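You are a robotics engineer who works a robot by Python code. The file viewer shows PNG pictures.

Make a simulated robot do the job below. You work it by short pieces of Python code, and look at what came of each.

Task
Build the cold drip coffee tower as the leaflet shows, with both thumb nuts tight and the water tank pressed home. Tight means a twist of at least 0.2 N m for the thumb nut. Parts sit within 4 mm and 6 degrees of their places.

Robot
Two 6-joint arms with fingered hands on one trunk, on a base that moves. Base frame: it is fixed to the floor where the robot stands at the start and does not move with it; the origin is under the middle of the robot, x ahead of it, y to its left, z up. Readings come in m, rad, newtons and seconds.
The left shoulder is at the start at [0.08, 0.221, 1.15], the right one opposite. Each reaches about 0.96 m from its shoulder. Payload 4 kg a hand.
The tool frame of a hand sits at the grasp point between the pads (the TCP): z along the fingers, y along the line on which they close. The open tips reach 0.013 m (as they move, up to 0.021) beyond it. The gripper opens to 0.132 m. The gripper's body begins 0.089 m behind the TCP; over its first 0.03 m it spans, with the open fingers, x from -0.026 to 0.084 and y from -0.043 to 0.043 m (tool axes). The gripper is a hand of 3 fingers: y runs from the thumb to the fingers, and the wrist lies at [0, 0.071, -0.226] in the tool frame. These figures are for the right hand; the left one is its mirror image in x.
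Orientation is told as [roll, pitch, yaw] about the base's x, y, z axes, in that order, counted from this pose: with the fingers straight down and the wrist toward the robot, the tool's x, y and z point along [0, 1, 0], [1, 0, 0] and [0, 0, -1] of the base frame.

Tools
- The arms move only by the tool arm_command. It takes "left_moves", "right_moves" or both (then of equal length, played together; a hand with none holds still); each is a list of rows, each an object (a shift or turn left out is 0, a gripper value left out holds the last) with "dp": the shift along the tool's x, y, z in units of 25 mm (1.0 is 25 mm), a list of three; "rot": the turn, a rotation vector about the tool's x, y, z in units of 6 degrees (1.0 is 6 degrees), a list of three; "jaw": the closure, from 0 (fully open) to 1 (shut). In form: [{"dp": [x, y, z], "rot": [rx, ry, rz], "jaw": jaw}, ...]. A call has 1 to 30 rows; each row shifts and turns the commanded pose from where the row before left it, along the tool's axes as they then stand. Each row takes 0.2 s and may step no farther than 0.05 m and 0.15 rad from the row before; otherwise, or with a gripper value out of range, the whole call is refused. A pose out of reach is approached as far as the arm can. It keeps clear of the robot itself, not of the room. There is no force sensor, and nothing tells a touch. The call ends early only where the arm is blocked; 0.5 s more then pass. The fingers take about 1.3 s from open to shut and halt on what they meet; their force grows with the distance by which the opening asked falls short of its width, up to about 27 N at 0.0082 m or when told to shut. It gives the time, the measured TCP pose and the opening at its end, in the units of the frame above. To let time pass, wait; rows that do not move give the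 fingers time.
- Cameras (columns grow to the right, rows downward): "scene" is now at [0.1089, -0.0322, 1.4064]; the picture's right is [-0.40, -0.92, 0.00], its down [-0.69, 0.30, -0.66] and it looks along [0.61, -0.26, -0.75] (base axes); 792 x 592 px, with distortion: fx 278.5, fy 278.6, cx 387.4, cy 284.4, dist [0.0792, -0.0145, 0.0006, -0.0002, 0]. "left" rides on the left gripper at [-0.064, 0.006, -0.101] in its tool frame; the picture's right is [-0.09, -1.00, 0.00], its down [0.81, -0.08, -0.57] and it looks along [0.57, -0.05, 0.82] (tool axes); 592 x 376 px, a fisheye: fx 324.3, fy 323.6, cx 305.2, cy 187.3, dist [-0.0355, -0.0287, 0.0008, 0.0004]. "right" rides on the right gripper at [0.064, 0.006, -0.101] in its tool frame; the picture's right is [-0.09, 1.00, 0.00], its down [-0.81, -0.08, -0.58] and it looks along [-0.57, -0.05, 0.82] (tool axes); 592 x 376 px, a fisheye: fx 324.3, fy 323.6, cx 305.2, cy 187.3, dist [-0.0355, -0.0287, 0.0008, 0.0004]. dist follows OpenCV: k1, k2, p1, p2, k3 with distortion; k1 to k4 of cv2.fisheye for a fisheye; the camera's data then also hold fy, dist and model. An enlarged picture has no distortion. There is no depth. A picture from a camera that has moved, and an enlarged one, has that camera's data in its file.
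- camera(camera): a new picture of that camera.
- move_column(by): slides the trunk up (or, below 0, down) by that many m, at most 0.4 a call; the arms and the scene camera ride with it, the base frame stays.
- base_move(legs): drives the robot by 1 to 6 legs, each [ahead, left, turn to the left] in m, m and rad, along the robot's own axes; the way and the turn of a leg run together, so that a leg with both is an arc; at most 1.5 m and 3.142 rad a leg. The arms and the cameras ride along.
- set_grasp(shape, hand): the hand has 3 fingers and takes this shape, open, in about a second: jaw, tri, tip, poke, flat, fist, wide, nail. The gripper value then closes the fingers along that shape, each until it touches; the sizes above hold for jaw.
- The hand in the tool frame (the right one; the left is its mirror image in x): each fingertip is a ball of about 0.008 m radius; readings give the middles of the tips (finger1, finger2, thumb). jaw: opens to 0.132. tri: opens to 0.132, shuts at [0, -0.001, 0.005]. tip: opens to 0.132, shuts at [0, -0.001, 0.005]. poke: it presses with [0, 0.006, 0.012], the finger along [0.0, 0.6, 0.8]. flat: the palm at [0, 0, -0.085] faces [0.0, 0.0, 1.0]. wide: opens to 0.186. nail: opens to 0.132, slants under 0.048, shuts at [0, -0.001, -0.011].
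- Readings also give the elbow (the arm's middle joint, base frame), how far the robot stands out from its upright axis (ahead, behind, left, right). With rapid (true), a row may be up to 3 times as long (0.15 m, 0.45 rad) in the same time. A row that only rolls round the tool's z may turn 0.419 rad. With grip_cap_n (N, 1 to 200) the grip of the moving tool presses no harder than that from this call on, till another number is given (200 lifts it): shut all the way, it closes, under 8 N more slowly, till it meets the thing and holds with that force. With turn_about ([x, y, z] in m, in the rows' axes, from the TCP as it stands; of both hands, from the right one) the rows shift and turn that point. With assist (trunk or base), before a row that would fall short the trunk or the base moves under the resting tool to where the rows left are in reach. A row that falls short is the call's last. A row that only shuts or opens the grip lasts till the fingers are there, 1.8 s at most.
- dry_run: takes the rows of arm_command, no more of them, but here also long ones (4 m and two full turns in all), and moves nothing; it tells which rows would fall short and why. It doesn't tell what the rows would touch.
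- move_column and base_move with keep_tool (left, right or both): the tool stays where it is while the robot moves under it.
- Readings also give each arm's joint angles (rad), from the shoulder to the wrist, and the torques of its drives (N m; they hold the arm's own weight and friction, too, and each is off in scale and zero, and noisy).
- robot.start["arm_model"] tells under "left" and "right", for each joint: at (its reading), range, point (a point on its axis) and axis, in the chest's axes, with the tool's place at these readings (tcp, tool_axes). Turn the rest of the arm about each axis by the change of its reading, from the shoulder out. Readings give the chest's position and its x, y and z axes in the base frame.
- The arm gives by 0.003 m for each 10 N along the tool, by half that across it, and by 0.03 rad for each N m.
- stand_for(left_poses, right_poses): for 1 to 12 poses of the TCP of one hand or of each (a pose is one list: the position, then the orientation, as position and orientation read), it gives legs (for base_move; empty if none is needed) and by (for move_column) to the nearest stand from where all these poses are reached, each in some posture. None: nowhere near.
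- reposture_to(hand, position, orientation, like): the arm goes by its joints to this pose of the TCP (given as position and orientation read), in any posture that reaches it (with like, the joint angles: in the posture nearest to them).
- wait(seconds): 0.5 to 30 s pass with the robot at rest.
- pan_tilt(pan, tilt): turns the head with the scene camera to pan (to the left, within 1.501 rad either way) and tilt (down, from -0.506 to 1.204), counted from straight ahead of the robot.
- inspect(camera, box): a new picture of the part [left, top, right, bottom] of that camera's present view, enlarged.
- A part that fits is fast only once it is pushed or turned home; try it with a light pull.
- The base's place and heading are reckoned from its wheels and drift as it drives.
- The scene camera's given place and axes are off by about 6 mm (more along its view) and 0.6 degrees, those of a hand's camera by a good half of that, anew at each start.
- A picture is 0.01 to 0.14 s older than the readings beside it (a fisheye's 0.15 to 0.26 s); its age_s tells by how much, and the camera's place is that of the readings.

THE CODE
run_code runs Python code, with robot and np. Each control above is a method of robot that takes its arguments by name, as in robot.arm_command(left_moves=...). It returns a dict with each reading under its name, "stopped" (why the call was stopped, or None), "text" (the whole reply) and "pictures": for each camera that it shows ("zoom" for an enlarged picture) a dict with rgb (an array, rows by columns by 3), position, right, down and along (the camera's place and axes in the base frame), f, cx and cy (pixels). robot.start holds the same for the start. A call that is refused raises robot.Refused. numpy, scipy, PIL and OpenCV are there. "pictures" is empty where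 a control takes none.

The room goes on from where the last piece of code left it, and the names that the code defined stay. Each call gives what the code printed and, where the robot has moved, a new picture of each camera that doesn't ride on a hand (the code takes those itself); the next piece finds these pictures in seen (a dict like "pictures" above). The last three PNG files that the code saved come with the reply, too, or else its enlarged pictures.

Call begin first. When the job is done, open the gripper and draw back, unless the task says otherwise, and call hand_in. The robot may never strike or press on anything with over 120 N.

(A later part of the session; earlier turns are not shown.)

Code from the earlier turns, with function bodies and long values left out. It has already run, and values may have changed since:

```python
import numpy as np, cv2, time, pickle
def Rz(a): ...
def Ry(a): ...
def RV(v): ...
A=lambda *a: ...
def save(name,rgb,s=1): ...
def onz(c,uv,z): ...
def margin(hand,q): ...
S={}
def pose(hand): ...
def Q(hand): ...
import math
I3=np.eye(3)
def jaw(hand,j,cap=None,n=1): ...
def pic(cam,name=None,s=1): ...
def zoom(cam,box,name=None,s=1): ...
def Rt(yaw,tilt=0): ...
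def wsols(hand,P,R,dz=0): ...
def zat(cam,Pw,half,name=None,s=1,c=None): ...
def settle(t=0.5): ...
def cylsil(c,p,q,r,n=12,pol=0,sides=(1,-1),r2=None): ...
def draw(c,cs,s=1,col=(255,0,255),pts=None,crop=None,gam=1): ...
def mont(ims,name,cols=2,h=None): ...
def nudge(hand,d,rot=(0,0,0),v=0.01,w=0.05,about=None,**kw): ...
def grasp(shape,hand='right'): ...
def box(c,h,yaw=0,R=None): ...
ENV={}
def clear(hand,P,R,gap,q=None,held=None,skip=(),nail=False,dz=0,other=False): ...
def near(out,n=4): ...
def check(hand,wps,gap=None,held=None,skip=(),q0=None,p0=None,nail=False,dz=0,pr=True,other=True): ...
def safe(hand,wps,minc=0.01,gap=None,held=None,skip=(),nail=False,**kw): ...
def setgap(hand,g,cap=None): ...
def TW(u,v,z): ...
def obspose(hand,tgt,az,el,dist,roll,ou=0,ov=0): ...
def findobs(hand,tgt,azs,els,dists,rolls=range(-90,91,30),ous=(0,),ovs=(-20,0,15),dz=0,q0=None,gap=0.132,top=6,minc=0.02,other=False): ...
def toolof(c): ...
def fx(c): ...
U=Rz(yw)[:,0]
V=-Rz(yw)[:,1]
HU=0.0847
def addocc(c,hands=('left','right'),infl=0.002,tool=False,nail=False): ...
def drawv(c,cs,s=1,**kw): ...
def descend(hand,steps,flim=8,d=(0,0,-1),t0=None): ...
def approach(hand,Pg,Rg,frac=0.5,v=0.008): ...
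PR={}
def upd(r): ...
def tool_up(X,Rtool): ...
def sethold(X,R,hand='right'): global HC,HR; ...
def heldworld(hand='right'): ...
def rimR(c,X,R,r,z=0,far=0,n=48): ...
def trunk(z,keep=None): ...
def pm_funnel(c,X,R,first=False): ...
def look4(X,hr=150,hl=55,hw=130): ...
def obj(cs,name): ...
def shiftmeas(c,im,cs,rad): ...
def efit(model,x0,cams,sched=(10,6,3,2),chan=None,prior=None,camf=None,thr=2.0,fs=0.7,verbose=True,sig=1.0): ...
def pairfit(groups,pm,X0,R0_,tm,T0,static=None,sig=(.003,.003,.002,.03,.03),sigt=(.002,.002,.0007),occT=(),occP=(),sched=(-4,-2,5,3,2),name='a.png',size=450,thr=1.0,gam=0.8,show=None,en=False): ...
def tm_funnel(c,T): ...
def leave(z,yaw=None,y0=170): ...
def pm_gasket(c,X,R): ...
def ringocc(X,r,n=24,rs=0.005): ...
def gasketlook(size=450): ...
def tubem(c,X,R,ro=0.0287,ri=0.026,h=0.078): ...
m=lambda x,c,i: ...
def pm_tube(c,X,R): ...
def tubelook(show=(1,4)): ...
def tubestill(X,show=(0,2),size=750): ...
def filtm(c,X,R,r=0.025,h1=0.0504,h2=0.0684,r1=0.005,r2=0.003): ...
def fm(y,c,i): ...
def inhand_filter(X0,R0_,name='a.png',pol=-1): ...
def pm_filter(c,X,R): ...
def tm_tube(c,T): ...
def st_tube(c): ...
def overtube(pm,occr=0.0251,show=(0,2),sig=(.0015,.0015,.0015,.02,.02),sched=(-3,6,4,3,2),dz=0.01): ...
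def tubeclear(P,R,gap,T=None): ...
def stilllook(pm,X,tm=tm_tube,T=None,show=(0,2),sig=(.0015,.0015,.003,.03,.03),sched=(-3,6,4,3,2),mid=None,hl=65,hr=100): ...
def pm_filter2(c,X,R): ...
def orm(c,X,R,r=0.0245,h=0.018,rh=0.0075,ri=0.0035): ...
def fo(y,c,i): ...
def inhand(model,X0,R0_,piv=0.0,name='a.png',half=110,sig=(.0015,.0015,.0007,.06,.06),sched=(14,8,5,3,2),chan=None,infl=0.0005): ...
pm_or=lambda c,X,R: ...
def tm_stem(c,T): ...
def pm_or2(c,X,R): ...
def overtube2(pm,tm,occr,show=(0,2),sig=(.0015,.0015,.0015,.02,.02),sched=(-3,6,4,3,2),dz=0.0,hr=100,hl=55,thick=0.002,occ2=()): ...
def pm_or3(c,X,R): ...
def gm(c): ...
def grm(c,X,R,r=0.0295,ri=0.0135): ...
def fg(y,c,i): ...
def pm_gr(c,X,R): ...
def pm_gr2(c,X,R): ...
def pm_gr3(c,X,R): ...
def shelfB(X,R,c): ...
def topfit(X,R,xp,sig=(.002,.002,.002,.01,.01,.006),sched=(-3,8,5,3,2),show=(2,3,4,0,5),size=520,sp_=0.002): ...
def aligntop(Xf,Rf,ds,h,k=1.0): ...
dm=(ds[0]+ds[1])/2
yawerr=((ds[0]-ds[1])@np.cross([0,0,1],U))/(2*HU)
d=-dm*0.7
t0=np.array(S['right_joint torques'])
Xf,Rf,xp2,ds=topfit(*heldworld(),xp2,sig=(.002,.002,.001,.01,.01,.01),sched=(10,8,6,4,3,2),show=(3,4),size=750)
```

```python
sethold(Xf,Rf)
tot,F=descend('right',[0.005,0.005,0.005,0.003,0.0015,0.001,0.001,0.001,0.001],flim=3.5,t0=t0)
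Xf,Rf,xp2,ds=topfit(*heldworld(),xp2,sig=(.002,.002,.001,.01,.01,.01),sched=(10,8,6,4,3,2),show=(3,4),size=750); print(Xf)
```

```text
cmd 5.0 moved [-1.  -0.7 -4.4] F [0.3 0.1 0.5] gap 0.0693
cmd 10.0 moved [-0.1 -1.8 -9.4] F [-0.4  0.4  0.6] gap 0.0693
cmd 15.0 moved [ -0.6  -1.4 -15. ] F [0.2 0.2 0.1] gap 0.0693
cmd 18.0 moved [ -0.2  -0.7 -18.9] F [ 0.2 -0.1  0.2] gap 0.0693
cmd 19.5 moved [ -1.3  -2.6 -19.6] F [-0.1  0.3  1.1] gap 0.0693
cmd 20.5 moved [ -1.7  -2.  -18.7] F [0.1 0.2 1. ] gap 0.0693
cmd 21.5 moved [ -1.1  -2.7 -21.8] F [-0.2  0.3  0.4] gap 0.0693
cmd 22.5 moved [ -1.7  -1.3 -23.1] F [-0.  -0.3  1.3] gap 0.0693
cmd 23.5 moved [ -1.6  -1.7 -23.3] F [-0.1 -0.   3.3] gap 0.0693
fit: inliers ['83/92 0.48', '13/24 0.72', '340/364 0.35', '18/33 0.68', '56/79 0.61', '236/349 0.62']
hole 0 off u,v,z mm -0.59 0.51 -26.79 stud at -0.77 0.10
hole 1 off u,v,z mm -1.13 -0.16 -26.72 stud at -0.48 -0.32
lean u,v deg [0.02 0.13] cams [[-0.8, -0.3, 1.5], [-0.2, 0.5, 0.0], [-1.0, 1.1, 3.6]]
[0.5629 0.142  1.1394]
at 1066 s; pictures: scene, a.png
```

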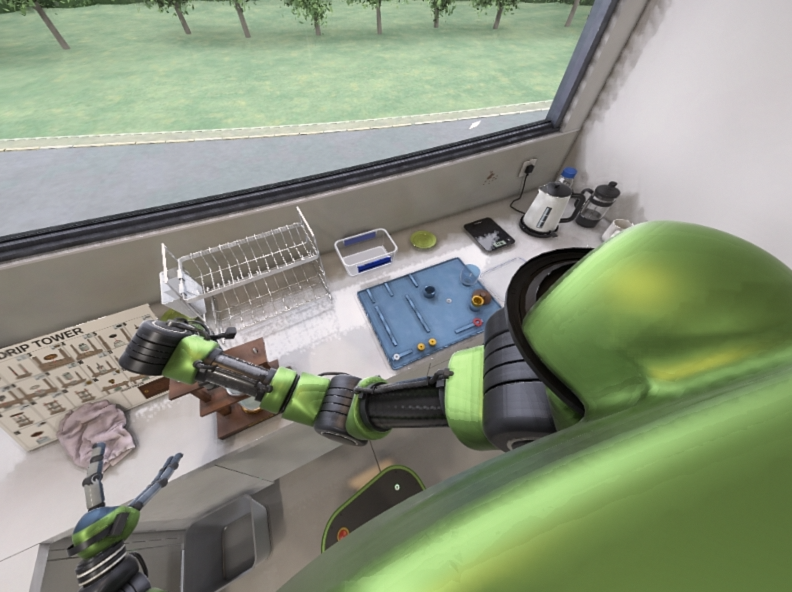

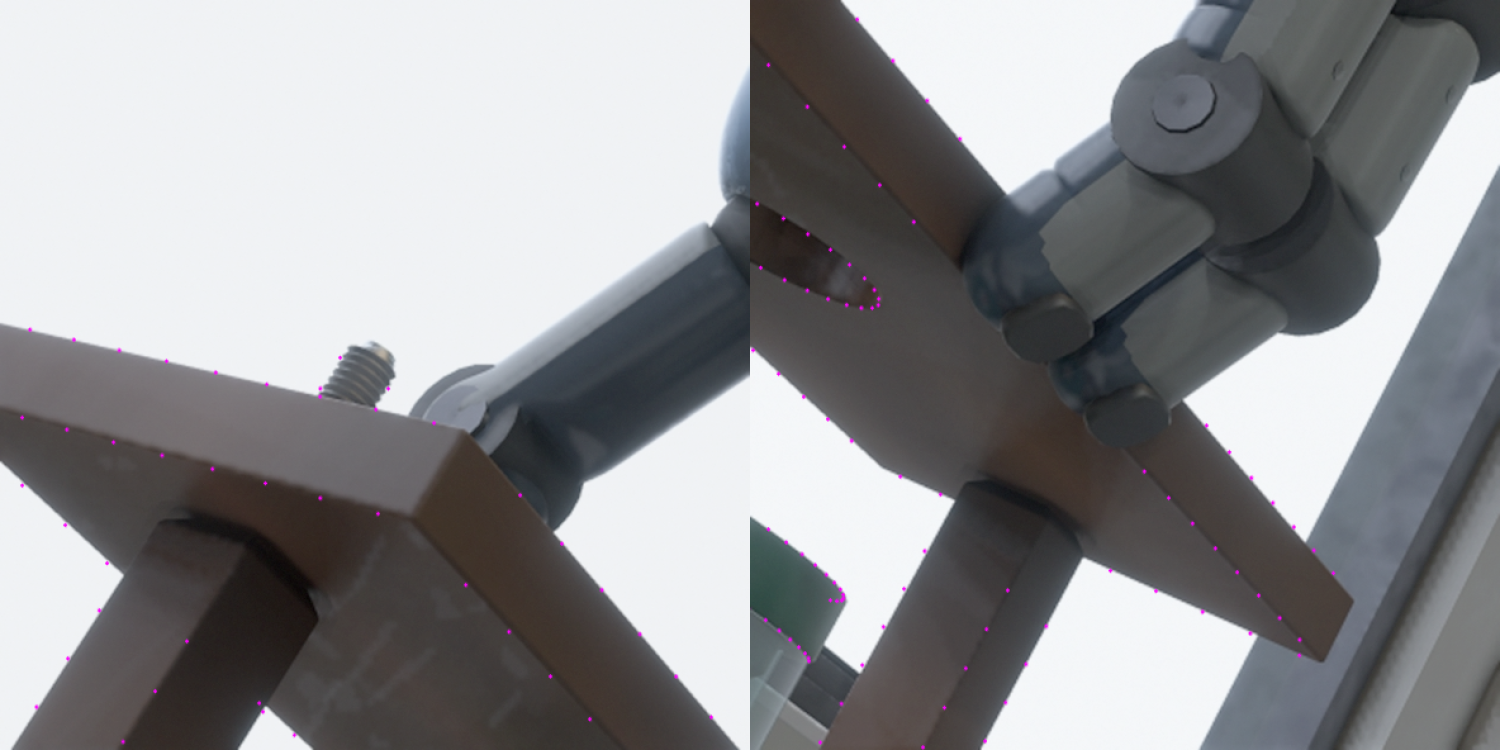

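```python
nudge('right',[0,0,0.0008],v=0.002); setgap('right',0.08); setgap('right',0.1); settle()
nudge('right',[0,0,0.06],v=0.01); settle()
XTOP=Xf.copy(); RTOP=Rz(math.atan2(Rf[1,0],Rf[0,0]))
ENV['topS']=box(XTOP-A(0,0,0.005),(0.1047,0.038,0.005),R=RTOP)
o=findobs('left',TW(0.0,0,1.15),(115,125,135),(15,22),(0.3,0.34),rolls=(-90,-60,-120),ous=(-15,0),ovs=(15,0),top=12,minc=0.03)
```

```text
0.70 (115, 15, 0.3, -90, 0, 15) [0.55  0.326 1.198] [ 0.69 -0.11  0.    1.76  2.07 -1.31  1.19] topS 78.3(f1d0), PL2 97.6(f1d0)
0.68 (115, 22, 0.3, -90, 0, 15) [0.552 0.319 1.22 ] [ 0.67 -0.11  0.    1.89  1.94 -1.28  1.26] topS 80.2(f1d0), PL2 100.7(f1d0)
0.67 (115, 22, 0.34, -90, -15, 15) [0.543 0.347 1.265] [ 0.73 -0.07  0.    1.83  2.19 -1.3   1.3 ] topS 103.2(f1d0), PL3 120.6(f1d0)
0.66 (115, 22, 0.3, -90, -15, 15) [0.553 0.311 1.25 ] [ 0.63 -0.11  0.    1.82  2.2  -1.24  1.21] topS 65.8(f1d0), PL3 81.1(f1d0)
0.65 (115, 22, 0.34, -90, 0, 15) [0.542 0.355 1.235] [ 0.77 -0.06  0.    1.88  1.94 -1.35  1.34] topS 117.9(f1d0), PL2 140.0(f1d0)
0.65 (125, 15, 0.3, -90, 0, 15) [0.518 0.321 1.198] [ 0.68 -0.28  0.    1.91  2.09 -1.16  1.08] topS 77.9(f1d0), PL2 104.9(f1d0)
0.65 (125, 15, 0.34, -90, 0, 15) [0.502 0.356 1.209] [ 0.81 -0.25  0.    1.92  2.06 -1.25  1.18] topS 116.3(f1d0), PL2 143.5(f1d0)
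0.63 (115, 15, 0.34, -120, -15, 0) [0.526 0.352 1.232] [ 0.8  -0.08  0.    1.93  1.84 -1.14  2.04] topS 90.8(f1d0), PL2 121.8(f1d0)
0.63 (115, 15, 0.34, -120, 0, 0) [0.511 0.35  1.205] [ 0.83 -0.03  0.    1.93  1.69 -1.35  2.05] topS 113.8(f1d0), PL2 144.6(f1d0)
0.63 (115, 15, 0.34, -90, 0, 15) [0.54  0.363 1.209] [ 0.78 -0.06  0.    1.75  2.06 -1.38  1.27] topS 115.5(f1d0), PL2 136.3(f1d0)
0.61 (115, 15, 0.3, -120, -15, 0) [0.537 0.315 1.222] [ 0.7  -0.14  0.    1.95  1.84 -1.05  1.98] topS 53.2(f1d0), PL2 86.0(f1d0)
0.60 (115, 15, 0.3, -120, 0, 0) [0.521 0.313 1.195] [ 0.73 -0.09  0.    1.96  1.67 -1.26  2.01] topS 78.9(f1d0), PL2 110.7(f1d0)
at 1071 s; pictures: scene
```

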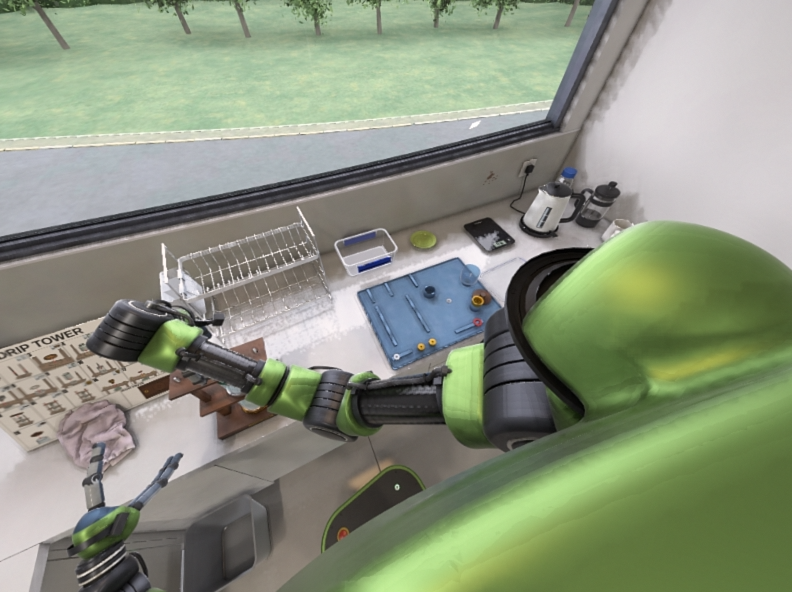

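```python
Po,Ro=obspose('left',TW(0.0,0,1.15),128,17,0.34,-90,0,15)
safe('left',[(Po,Ro)],minc=0.03); print(Q('left'))
print(S['chest position'])
for s in (1,-1):
  for dz in (0,0.025):
    out=[]
    for yaw in range(-180,180,10):
        so=[q for q in wsols('right',TW(HU*s,0,1.16),Rt(yaw),dz) if q[5]<0]
        if so: out.append('%d:%.2f'%(yaw,margin('right',so[0])))
    print(s,dz,' '.join(out))
print(robot.start['arm_model']['right'].keys() if isinstance(robot.start['arm_model']['right'],dict) else '')
print([ (j['range']) for j in robot.start['arm_model']['right']['joints']] if 'joints' in robot.start['arm_model']['right'] else robot.start['arm_model']['right'])
```

```text
path err 0.0000 margin 0.56 jump 0.04 minq1 -0.31 q [ 0.8  -0.31  0.    2.01  2.03 -1.2   1.17] | midS 90.1(f1d0), topS 106.9(f1d0), PL2 118.7(f1d0), PL1 122.2(f1d0)
[ 0.805 -0.311  0.     2.011  2.025 -1.204  1.175]
[0.00531, 0.0006, 1.5558]
1 0 -180:0.59 -170:0.45 -160:0.27 -150:0.09 -130:0.01 -120:0.19 -110:0.37 -100:0.55 -90:0.55 -80:0.48 -70:0.41 -60:0.33 -50:0.26 -40:0.19 -30:0.15 110:0.14 120:0.17 130:0.23 140:0.30 150:0.37 160:0.45 170:0.52
1 0.025 -180:0.64 -170:0.48 -160:0.29 -150:0.10 -130:0.01 -120:0.21 -110:0.39 -100:0.58 -90:0.61 -80:0.53 -70:0.46 -60:0.38 -50:0.31 -40:0.25 -30:0.23 120:0.23 130:0.28 140:0.35 150:0.42 160:0.50 170:0.57
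-1 0 -180:0.36 -170:0.20 -160:0.04 -140:0.01 -130:0.17 -120:0.33 -110:0.40 -100:0.33 -90:0.25 -80:0.17 -70:0.08 130:0.06 140:0.15 150:0.24 160:0.31 170:0.38
-1 0.025 -180:0.38 -170:0.22 -160:0.05 -140:0.01 -130:0.18 -120:0.35 -110:0.45 -100:0.38 -90:0.30 -80:0.22 -70:0.13 -60:0.04 120:0.02 130:0.11 140:0.20 150:0.29 160:0.37 170:0.44
dict_keys(['at', 'range', 'point', 'axis', 'slides', 'tcp', 'tool_axes'])
{'at': [0.24574, 1.6085, 0.0, 2.16997, 0.16162, 1.8202, -0.14992], 'range': [[-1.8675, 1.8675], [-1.15192, 2.16421], [0.0, 0.0], [0.03491, 2.56563], [-2.86234, 2.86234], [-2.00713, 2.00713], [-3.00197, 3.00197]], 'point': [[0.077, -0.2213, 0.1038], [0.0772, -0.2213, 0.0002], [0.1863, -0.2486, 0.0047], [0.4392, -0.3121, 0.0531], [0.4054, -0.3038, 0.1636], [0.2708, -0.2702, 0.3503], [0.226, -0.2701, 0.2965]], 'axis': [[0.0024, 0.0004, -1.0], [-0.2433, -0.9699, -0.001], [0.0, 0.0, 0.0], [-0.2433, -0.9699, -0.001], [-0.5787, 0.1444, 0.8027], [-0.1149, -0.9888, 0.095], [-0.6397, 0.0004, -0.7687]], 'slides': [False, False, False, False, False, False, False], 'tcp': [0.201, -0.2701, 0.1244], 'tool_axes': [[0.0001, 1.0, 0.0005], [1.0, -0.0001, 0.0041], [0.0041, 0.0005, -1.0]]}
at 1074 s; pictures: scene
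```

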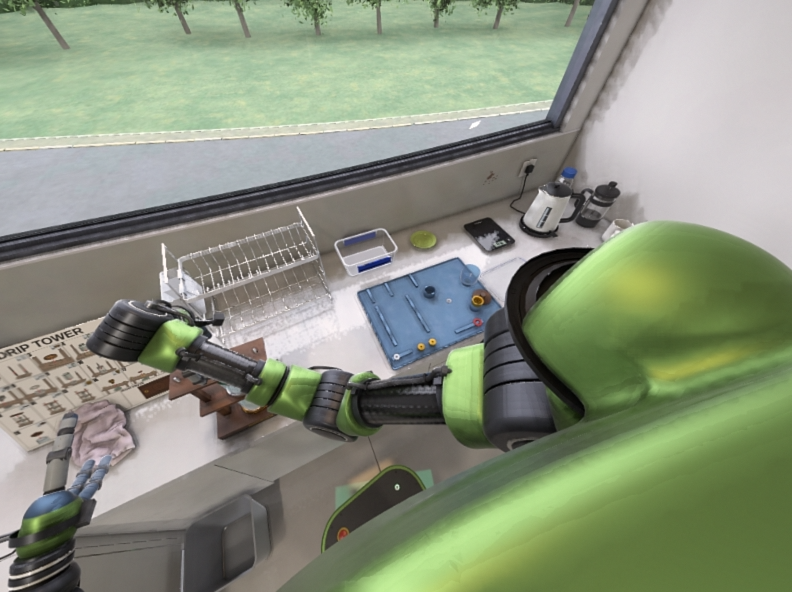

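```python
safe('right',[(TW(0,-0.03,1.215),Rt(150))],minc=0.02); settle()
ims=[]
for shp,gs in (('nail',(0.03,0.008)),('tip',(0.008,))):
    grasp(shp)
    for g_ in gs:
        setgap('right',g_); settle(); print(shp,g_,S['right_finger_gap'],S['right_fingertips'])
        p,R=pose('right'); ims.append(np.rot90(draw(fx(zat('left',p+A(0,0,0.02),55)),[],gam=0.7))); ims.append(draw(fx(zat('right',p,130)),[],gam=0.7))
mont([ims[i] for i in (0,2,4,1,3,5)],'a.png',3,520)
```

```text
path err 0.0000 margin 0.13 jump 0.05 minq1 0.63 q [-0.8   0.65  0.    1.52 -0.71 -1.88 -2.14] | topS 50.7(thd0), PR3 77.1(thd0), PL3 89.3(f2d0), PR2 91.7(thd0)
nail 0.03 0.0295 [[0.0124, 0.0231, -0.0109], [-0.0116, 0.0222, -0.0112], [-0.0003, -0.0239, -0.012]]
nail 0.008 0.0077 [[0.0119, 0.0114, -0.0111], [-0.0123, 0.0116, -0.0116], [0.0003, -0.0125, -0.012]]
tip 0.008 0.0086 [[0.0124, 0.0106, 0.0056], [-0.0117, 0.0119, 0.0049], [-0.0005, -0.013, 0.0036]]
at 1086 s; pictures: scene, a.png
```

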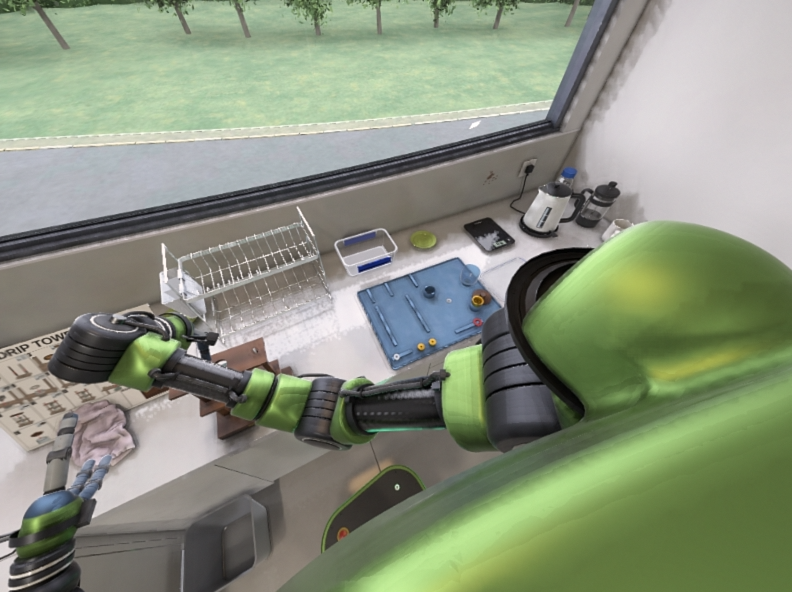

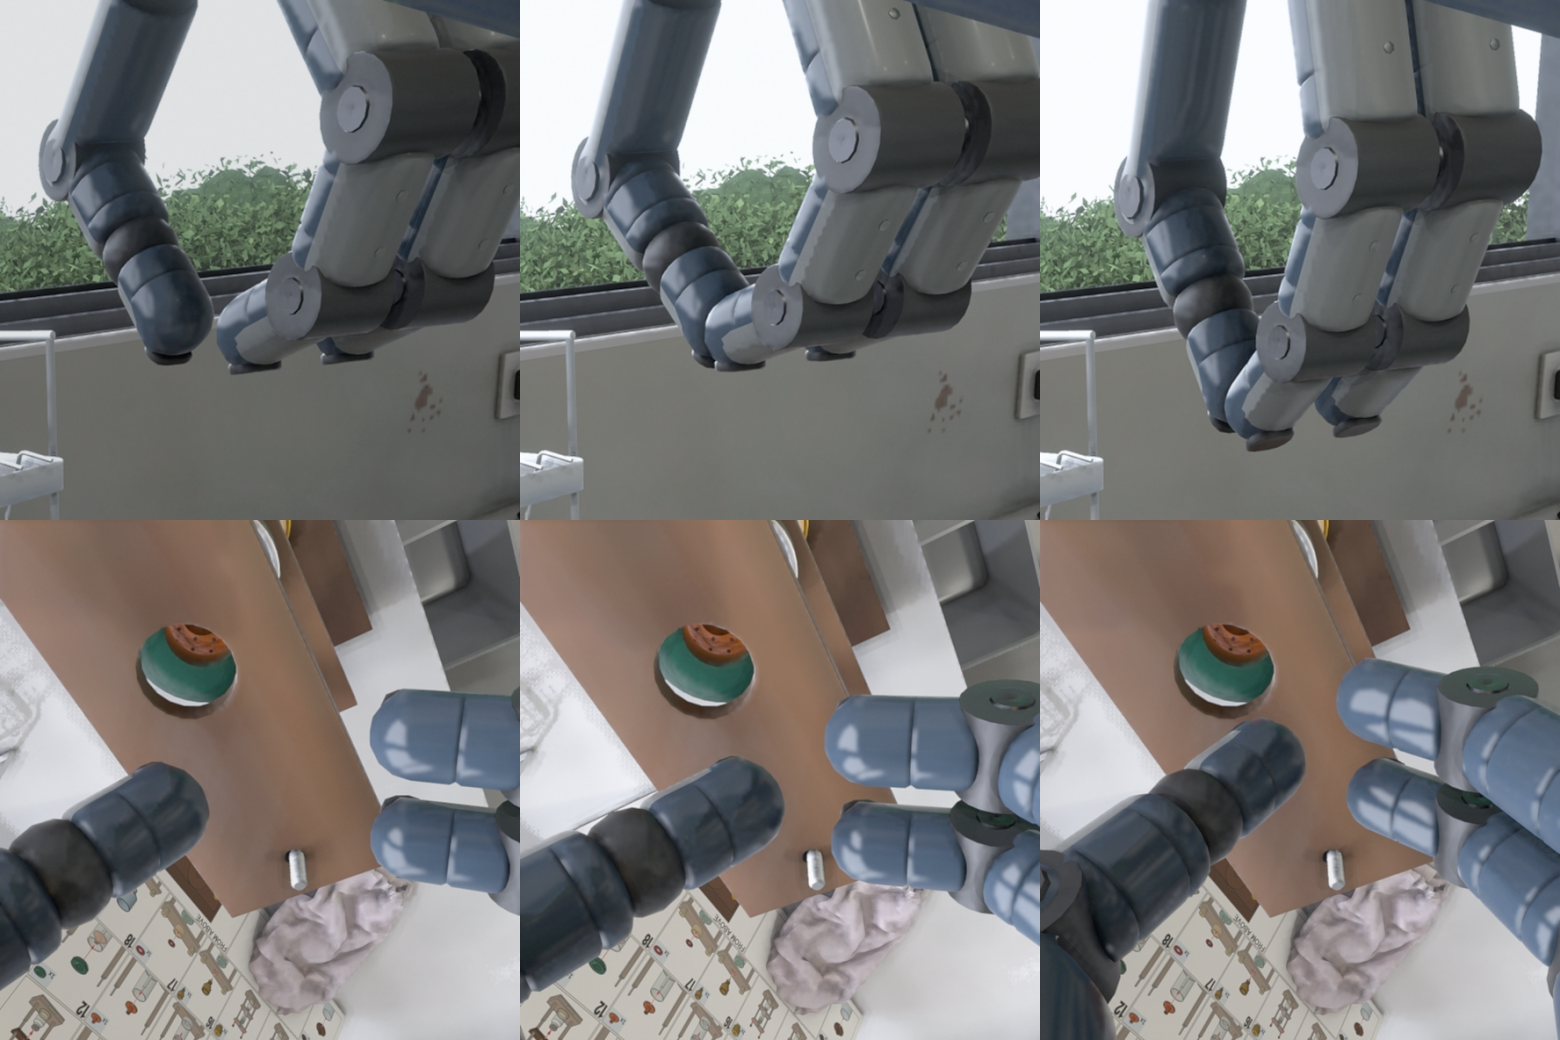

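```python
grasp('nail'); setgap('right',0.034)
x=PR['washB']; Rg=Rt(108)@RV([-0.02,0,0])
Pg=A(x[0],x[1],0.853)-np.r_[Rg[:2,1],0]*0.0018
print(near(clear('right',Pg,Rg,0.034,nail=True),6))
safe('right',[(TW(-0.12,-0.06,1.215),Rt(165)),(A(0.56,-0.35,1.12),Rt(145)),(Pg+A(0,0,0.12),Rg),(Pg+A(0,0,0.025),Rg)],minc=0.008,nail=True); settle()
z1=addocc(fx(zat('right',x[:3],70)),('right',),infl=0.0005)
def wam(c,X,R,r=0.0107,ri=0.0035,t=0.003): return [rimR(c,X,R,r,0,far=1,n=40),rimR(c,X,R,r,-t,far=-1,n=40),rimR(c,X,R,ri,0,far=0,n=20)]
def fw(y,c,i): return wam(c,A(y[0],y[1],0.8535+y[4]),I3,y[2],y[3],y[4])
y0=A(x[0],x[1],0.0107,0.0035,0.0025)
y=efit(fw,y0,[z1],(14,10,6,4,3,2),prior=(.002,.002,.0005,.0005,.001)); print(y,(y-y0)*1000)
mont([draw(z1,[],gam=1.6),drawv(z1,fw(y,z1,0))],'a.png',2,750)
```

```text
tray 2.0(thd0), counter 4.5(thd0), tank 18.0(thp0), valve 35.8(cam), fstand 37.1(f2d0), tlid 60.2(thm)
path err 0.0000 margin 0.12 jump 0.16 minq1 0.16 q [ 0.72  0.61  0.    0.56 -0.56 -0.65 -2.24] | tank 17.7(thp0), tray 27.0(thd0), counter 29.5(thd0), fstand 37.3(f2d0)
fit: inliers ['47/54 0.10']
[ 0.5185 -0.6393  0.0108  0.0037  0.0027] [0.0634 0.4574 0.0908 0.1833 0.1584]
at 1099 s; pictures: scene, a.png
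```

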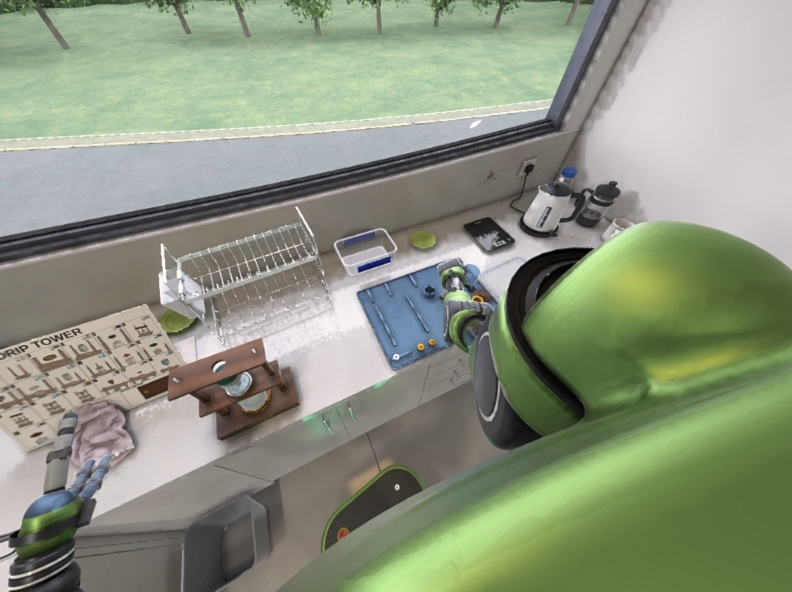

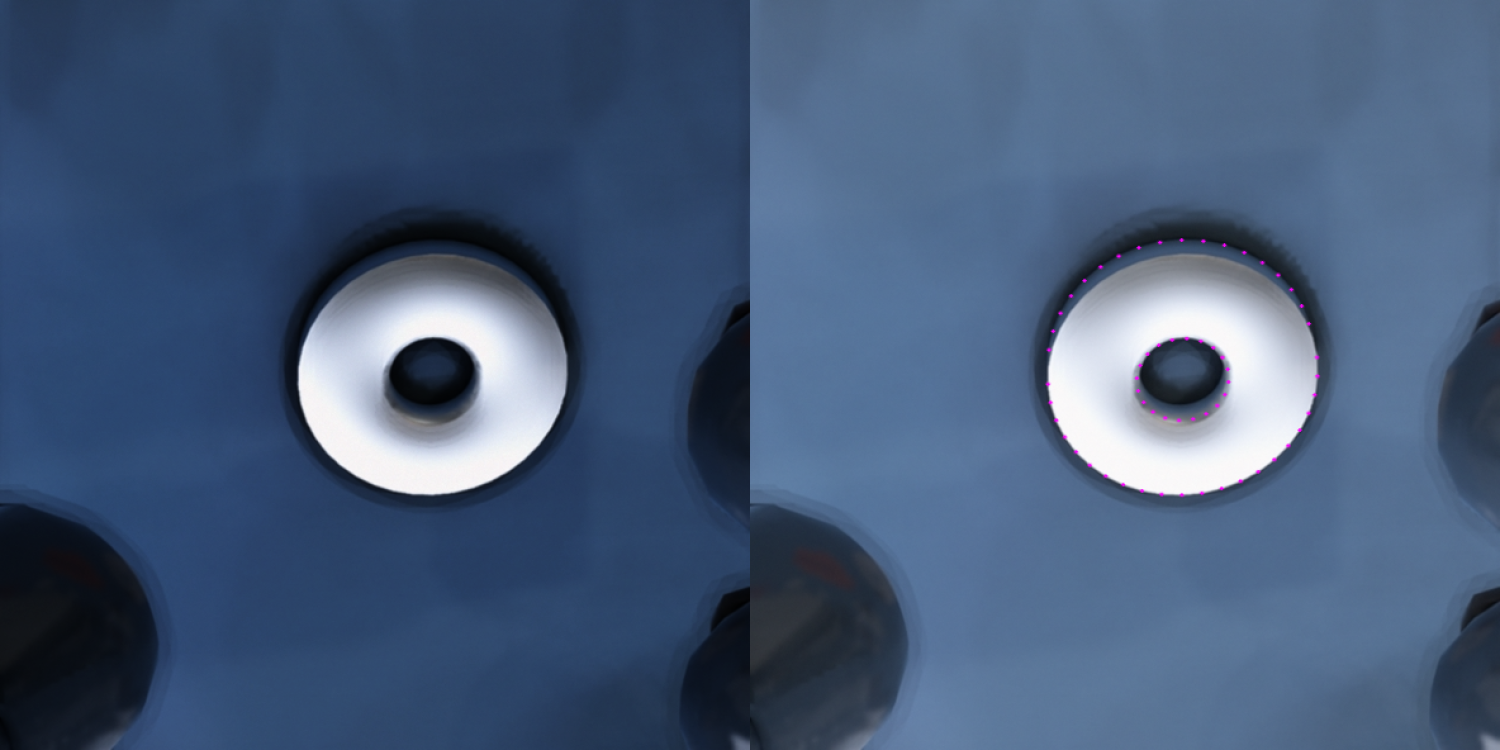

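```python
WA=(0.0108,0.0036,0.0028)
PR['washB']=A(y[0],y[1],0.8563,0.0108)
nudge('right',[0,0,0.02],v=0.01); trunk(1.49,'both'); settle(); print(pose('right')[0],Q('right'))
Pg=A(y[0],y[1],0.858)-np.r_[Rg[:2,1],0]*0.0018
setgap('right',0.028)
approach('right',Pg,Rg)
def wlook(X,name='a.png'):
    z1=addocc(fx(zat('right',X,80)),('right',),infl=0.0005)
    yy=efit(lambda y,c,i:wam(c,A(y[0],y[1],X[2]),I3,*WA),X[:2],[z1],(14,10,6,4,3,2),prior=(.002,.002)); Xn=A(yy[0],yy[1],X[2])
    p,R=toolof(z1); print('washer in tool',(R.T@(Xn-p)*1000).round(1),'tcp',p.round(4),S['right_fingertips']); save(name,drawv(z1,wam(z1,Xn,I3,*WA))); return Xn
Xw=wlook(PR['washB'][:3])
tot,F=descend('right',[0.002,0.0015,0.001,0.001,0.001,0.001,0.001],flim=1.8)
Xw=wlook(Xw)
```

```text
[ 0.5196 -0.6438  0.8968] [ 0.717  0.475  0.     1.058 -0.414 -0.963 -2.452]
left to go [0.1 0.3 0.8] [-0.18  0.18 -0.19]
fit: inliers ['46/55 0.49']
washer in tool [0.  2.6 0.9] tcp [ 0.519  -0.6412  0.8572] [[0.0115, 0.0218, -0.0109], [-0.0117, 0.0212, -0.0119], [0.0005, -0.0231, -0.0113]]
cmd 2.0 moved [ 1.3 -1.  -0.6] F [ 0.3 -0.4 -1.2] gap 0.0279
cmd 3.5 moved [ 1.8 -0.9 -2.3] F [-0.   0.  -0.8] gap 0.0279
cmd 4.5 moved [ 0.5  0.3 -3.9] F [0.1 0.7 1. ] gap 0.0279
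cmd 5.5 moved [ 0.6  0.  -4.1] F [-0.   0.3  1.5] gap 0.0275
cmd 6.5 moved [ 0.4 -0.6 -3.7] F [-0.8  0.4  3.4] gap 0.0284
fit: inliers ['45/55 0.45']
washer in tool [-0.5  2.4 -3.5] tcp [ 0.5188 -0.6418  0.8527] [[0.0115, 0.0218, -0.0109], [-0.0117, 0.0212, -0.0119], [0.0006, -0.0231, -0.012]]
at 1112 s; pictures: scene, a.png
```

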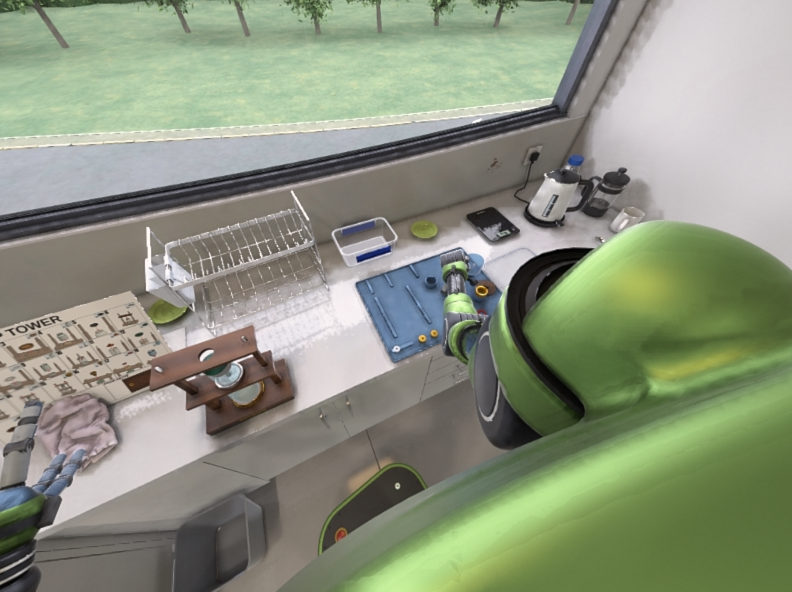

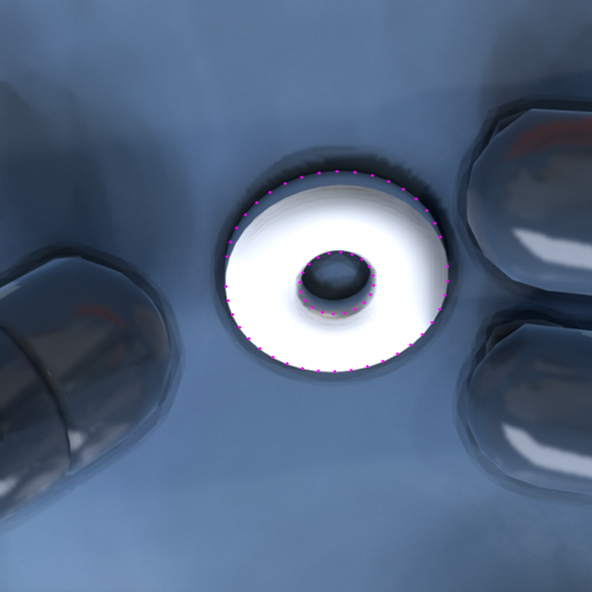

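```python
jaw('right',1.0,5); print(S['right_finger_gap'],S['right_fingertips'])
pg,Rgg=toolof(pic('right')); X0=Rgg.T@(Xw-pg); RU=Rgg.T.copy()
z0=draw(fx(zat('right',Xw,80)),[])
nudge('right',[0,0,0.016],v=0.008); settle(); print(S['right_finger_gap'],S['right_fingertips'])
pm_wa=lambda c,X,R:wam(c,X,R,*WA)
HC,HR=inhand(pm_wa,X0,RU,half=80,sig=(.002,.002,.001,.1,.1),sched=(20,14,8,5,3,2),infl=-0.0005,name='b.png')
save('a.png',z0)
```

```text
0.0075 [[0.0118, 0.0121, -0.0097], [-0.0124, 0.0116, -0.0095], [-0.0009, -0.0138, -0.0118]]
0.0071 [[0.0124, 0.011, -0.0092], [-0.0124, 0.0116, -0.0095], [-0.0009, -0.0138, -0.0118]]
fit: inliers ['8/14 0.78']
in tool [-0.7298  1.5807 -2.5679] pivot [-0.7298  1.5807 -2.5679] lean deg [ 1.03 -0.3 ]
at 1115 s; pictures: scene, b.png, a.png
```

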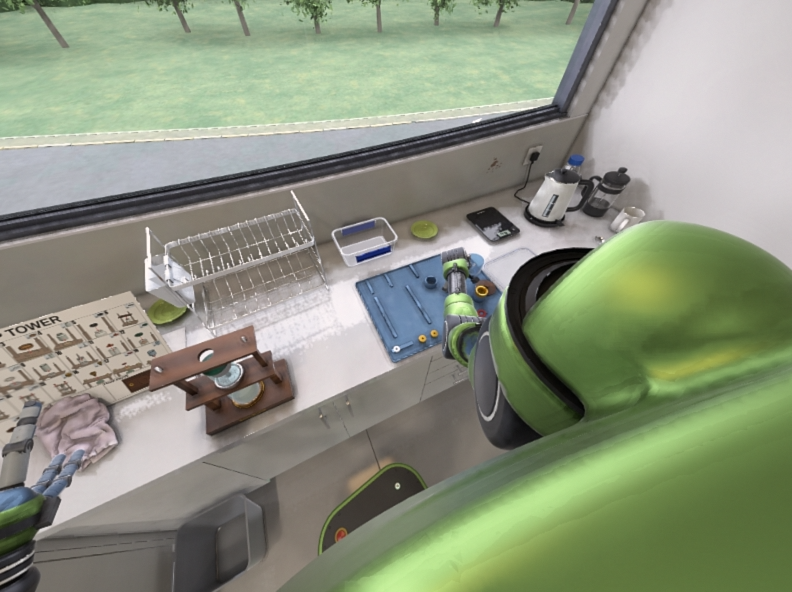

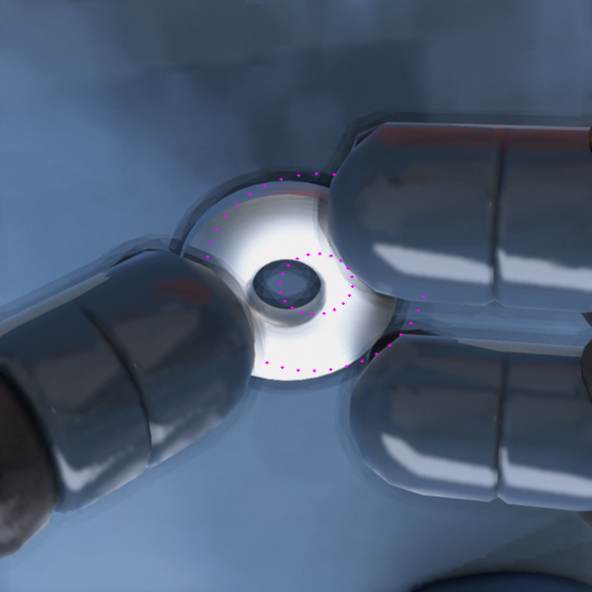

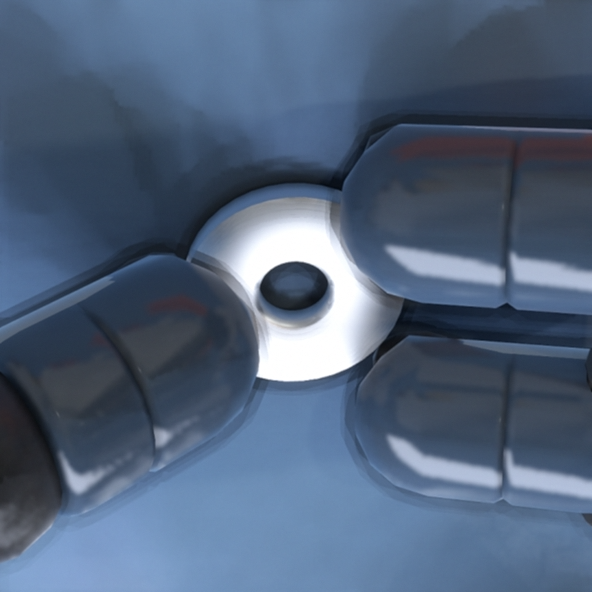

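```python
HC,HR=inhand(pm_wa,A(-0.0012,-0.0013,-0.0035),RU,half=80,sig=(.002,.002,.001,.1,.1),sched=(14,8,5,3,2),infl=-0.001,name=None)
upd(robot.wait(seconds=2)); nudge('right',[0,0,0.02],v=0.01); settle(); print(S['right_fingertips'])
HC,HR=inhand(pm_wa,HC,HR,half=80,sig=(.002,.002,.001,.1,.1),sched=(14,8,5,3,2),infl=-0.001)
```

```text
fit: inliers ['29/39 0.27']
in tool [-0.7963 -1.3536 -3.4371] pivot [-0.7963 -1.3536 -3.4371] lean deg [-0.67  1.69]
[[0.0124, 0.011, -0.0092], [-0.0124, 0.0116, -0.0095], [-0.0009, -0.0138, -0.0118]]
fit: inliers ['24/31 0.26']
in tool [-0.6058 -1.4007 -3.5032] pivot [-0.6058 -1.4007 -3.5032] lean deg [-1.72  1.74]
at 1119 s; pictures: scene, a.png
```

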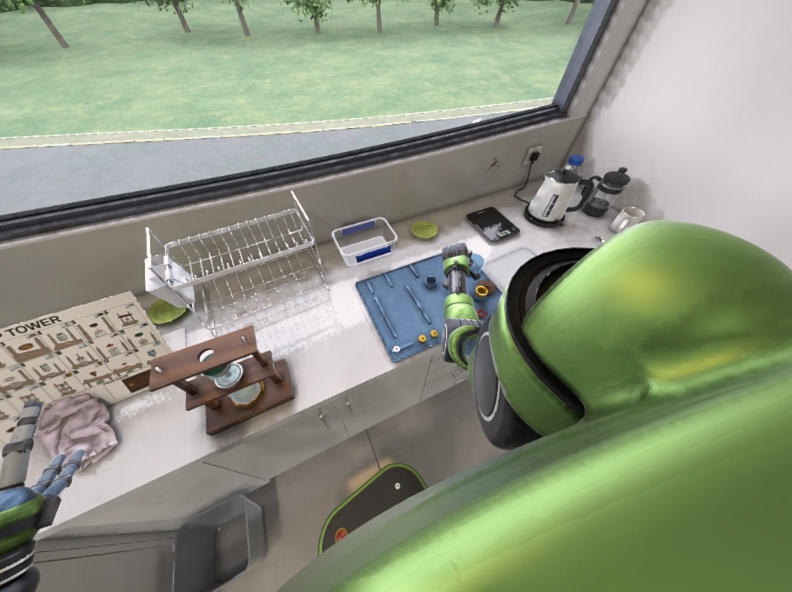

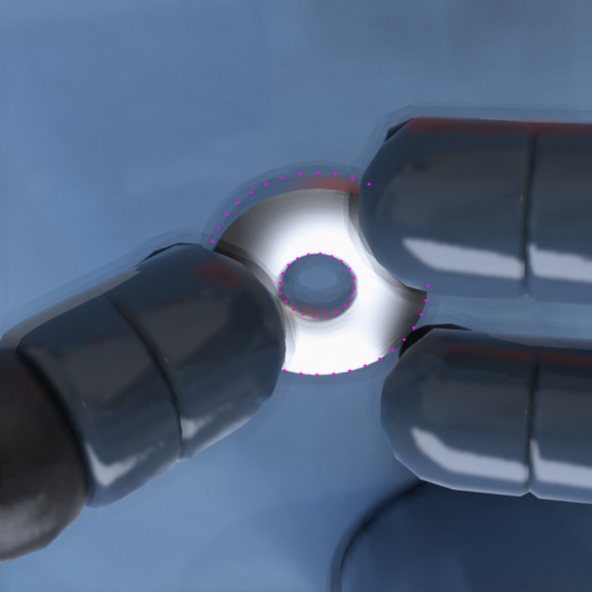

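```python
ENV.pop('washB',None)
p,R=pose('right')
safe('right',[(p+A(0,0,0.1),R)],minc=0.01,nail=True,v=0.02)
trunk(1.575,'left'); settle(); print(S['chest position'],pose('right')[0])
SL,SR=TW(HU-0.0006,0.0001,1.1562),TW(-HU-0.0004,-0.0002,1.1562)
o=findobs('left',SL,(125,135),(2,6),(0.26,0.3),rolls=(-90,-120),ous=(-15,0),ovs=(15,0),top=8,minc=0.03)
for yaw in (135,150,165):
    wps=[(A(0.56,-0.35,1.15),Rt(145)),(TW(-0.2,-0.05,1.19),Rt(165)),(TW(-0.05,-0.03,1.19),Rt(160)),tool_up(SL+A(0,0,0.03),Rt(yaw)),tool_up(SL+A(0,0,0.01),Rt(yaw))]
    s=check('right',wps,nail=True)
```

```text
path err 0.0000 margin 0.43 jump 0.07 minq1 0.46 q [ 0.71  0.47  0.    1.33 -0.35 -1.22 -2.57] | tank 37.1(thp0), fstand 48.5(f2d0), tray 57.2(thd0), counter 59.7(thd0)
[0.00611, -0.0024, 1.5751] [ 0.5209 -0.6421  1.069 ]
0.82 (125, 2, 0.26, -120, 0, 0) [0.521 0.355 1.159] [ 0.81 -0.12  0.    1.71  1.93 -1.19  1.78] topS 97.1(f1d0), PL2 121.3(f1d0)
0.82 (125, 2, 0.3, -120, 0, 15) [0.525 0.408 1.145] [ 0.85 -0.14  0.    1.75  1.86 -1.02  1.67] topS 144.8(f1d0), midS 154.9(f1d0)
0.80 (125, 6, 0.3, -120, -15, 0) [0.517 0.398 1.2  ] [ 0.88 -0.12  0.    1.74  2.06 -1.09  1.84] topS 115.8(f1d0), PL2 143.7(f1d0)
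0.79 (125, 6, 0.26, -120, 0, 0) [0.521 0.355 1.169] [ 0.81 -0.13  0.    1.78  1.85 -1.18  1.82] topS 98.1(f1d0), PL2 125.1(f1d0)
0.79 (125, 2, 0.26, -120, 0, 15) [0.542 0.372 1.144] [ 0.73 -0.18  0.    1.78  1.88 -0.91  1.62] topS 108.5(f1d0), midS 120.7(f1d0)
0.77 (125, 6, 0.3, -120, -15, 15) [0.538 0.416 1.186] [ 0.79 -0.17  0.    1.79  2.07 -0.85  1.59] topS 128.3(f1d0), PL2 151.3(f1d0)
0.77 (125, 6, 0.26, -120, -15, 0) [0.535 0.363 1.196] [ 0.76 -0.16  0.    1.77  2.09 -0.99  1.76] topS 76.1(f1d0), PL2 104.0(f1d0)
0.74 (125, 6, 0.3, -120, 0, 15) [0.525 0.408 1.158] [ 0.84 -0.15  0.    1.82  1.77 -1.01  1.72] topS 145.8(f1d0), midS 165.6(f1d0)
path err 0.0000 margin 0.20 jump 0.18 minq1 0.13 q [-0.85  0.96  0.    0.7  -0.73 -1.71 -1.6 ] | PL3 11.2(thd0), topS 25.5(f2d0), PL2 35.7(f2d0), PR3 41.4(thd)
path err 0.0000 margin 0.20 jump 0.15 minq1 0.13 q [-0.85  0.86  0.    0.89 -0.72 -1.61 -1.85] | PL3 11.2(thd0), topS 25.5(f2d0), PL2 35.4(f2d0), PR3 41.4(thd)
path err 0.0000 margin 0.20 jump 0.11 minq1 0.13 q [-0.84  0.79  0.    1.04 -0.65 -1.49 -2.1 ] | PL3 11.1(thd0), topS 25.5(f2d0), PL2 35.2(f2d0), PR3 41.4(thd)
at 1122 s; pictures: scene
```

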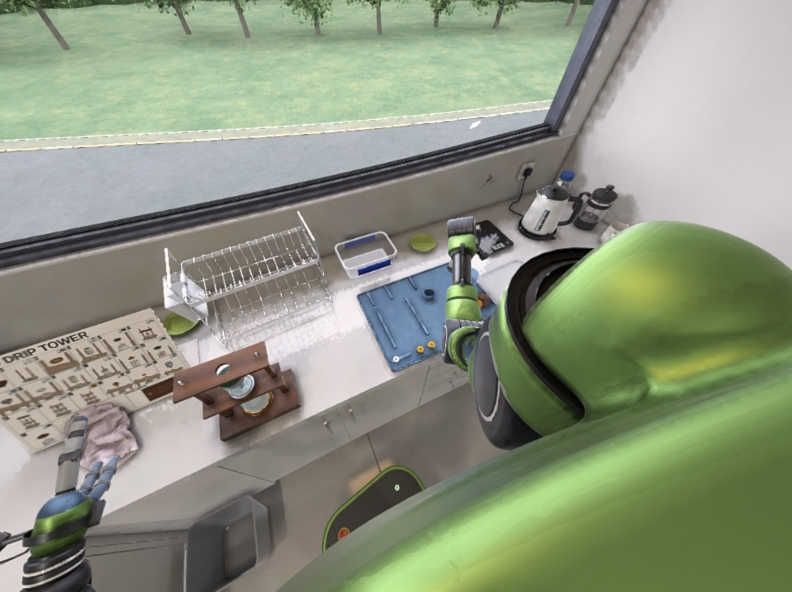

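```python
Po,Ro=obspose('left',SL,128,-14,0.26,-120,0,5)
safe('left',[(Po,Ro)],minc=0.03); print(Q('left'))
wps=[(A(0.56,-0.35,1.15),Rt(145)),(TW(-0.2,-0.05,1.19),Rt(165)),(TW(-0.05,-0.03,1.19),Rt(160)),tool_up(SL+A(0,0,0.03),Rt(150)),tool_up(SL+A(0,0,0.012),Rt(150))]
safe('right',wps[:4],nail=True,minc=0.012,v=0.02,w=0.06); safe('right',wps[4:],nail=True,minc=0.006,v=0.006); settle()
print(S['right_fingertips'])
def studm(c,T,L=0.014): return cylsil(c,T-A(0,0,L),T-A(0,0,0.0015),0.0028,10)+[rimR(c,T,I3,0.002,0,far=1 if c['position'][2]>T[2] else -1,n=12)]
def pm_wa2(c,X,R):
    r,ri,t=WA
    if c['position'][2]>X[2]: return wam(c,X,R,*WA)+[rimR(c,X,R,ri,-t,far=1,n=20)]
    return [rimR(c,X,R,r,-t,far=0,n=40),rimR(c,X,R,r,0,far=-1,n=40),rimR(c,X,R,ri,-t,far=0,n=20)]
X,R=heldworld()
zl=addocc(fx(zat('left',SL+A(0,0,0.002),30)),infl=-0.0005); zr=addocc(fx(zat('right',SL+A(0,0,0.005),80)),infl=-0.001)
mont([drawv(zr,pm_wa2(zr,X,R)+studm(zr,SL)),np.rot90(drawv(zl,pm_wa2(zl,X,R)+studm(zl,SL),gam=0.8))],'a.png',2,750)
```

```text
path err 0.0000 margin 0.59 jump 0.04 minq1 -0.30 q [ 0.76 -0.14  0.    1.47  2.28 -1.14  1.53] | midS 82.0(f1d0), topS 94.6(f1d0), PL2 96.9(f1d0), PL1 111.7(f1d0)
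[ 0.756 -0.145  0.     1.475  2.278 -1.141  1.532]
path err 0.0000 margin 0.20 jump 0.15 minq1 0.13 q [-0.85  0.87  0.    0.94 -0.72 -1.65 -1.89] | PL3 30.5(thd0), PR3 41.4(thd), topS 45.5(f2d0), PL2 55.2(f2d0)
path err 0.0000 margin 0.40 jump 0.05 minq1 0.86 q [-0.85  0.86  0.    0.91 -0.72 -1.61 -1.86] | PL3 12.1(thd0), topS 27.6(f2d0), PL2 37.3(f2d0), tube 83.6(f1d0)
[[0.0119, 0.0028, -0.0116], [-0.0117, 0.0025, -0.0106], [-0.0003, -0.0057, -0.0133]]
at 1143 s; pictures: scene, a.png
```

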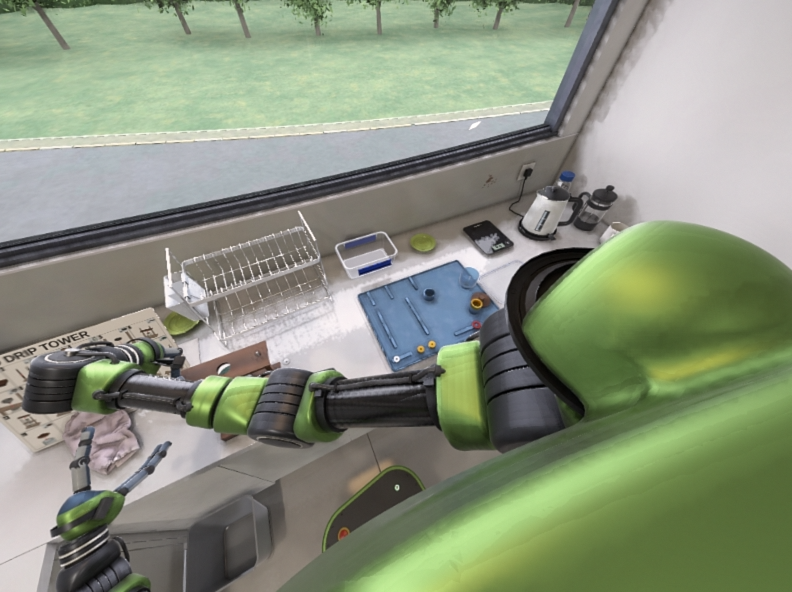

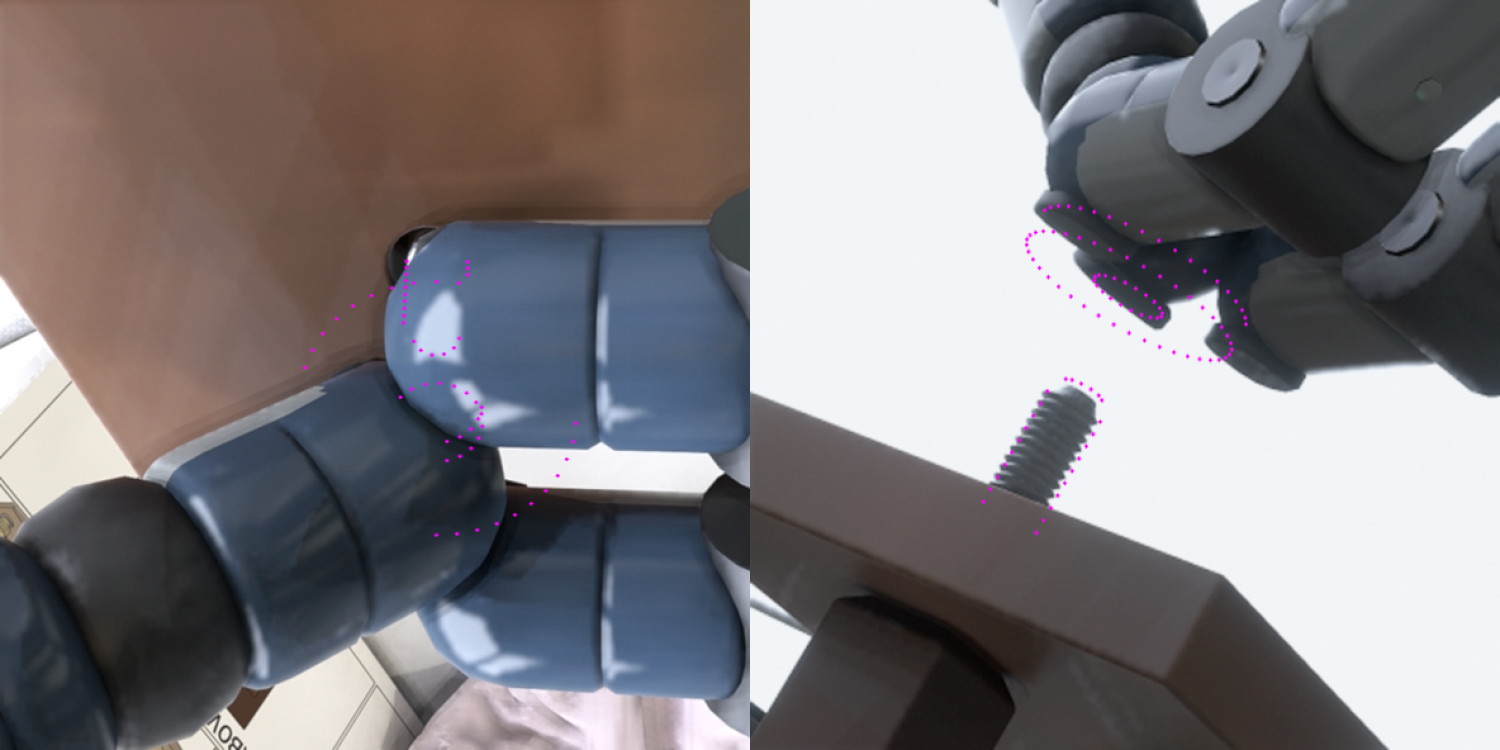

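```python
c=fx(pic('scene')); 
z=zoom('scene',[240,320,340,400]); save('a.png',z['rgb'])
print(onz(c,[[285,362]],0.852) if True else '')
safe('right',[(SL+A(0,0,0.05),Rt(150)),(TW(-0.05,-0.03,1.21),Rt(160)),(TW(-0.2,-0.05,1.2),Rt(165))],nail=True,minc=0.006); settle()
save('b.png',pic('right')['rgb'])
```

```text
[[0.6549 0.0294 0.852 ]]
path err 0.0000 margin 0.21 jump 0.13 minq1 0.19 q [-0.53  0.19  0.    2.15 -0.49 -1.78 -2.59] | PL3 26.1(thd0), topS 42.1(f2d0), PL2 51.7(f2d0), PR3 58.9(thd0)
at 1152 s; pictures: scene, a.png, b.png
```

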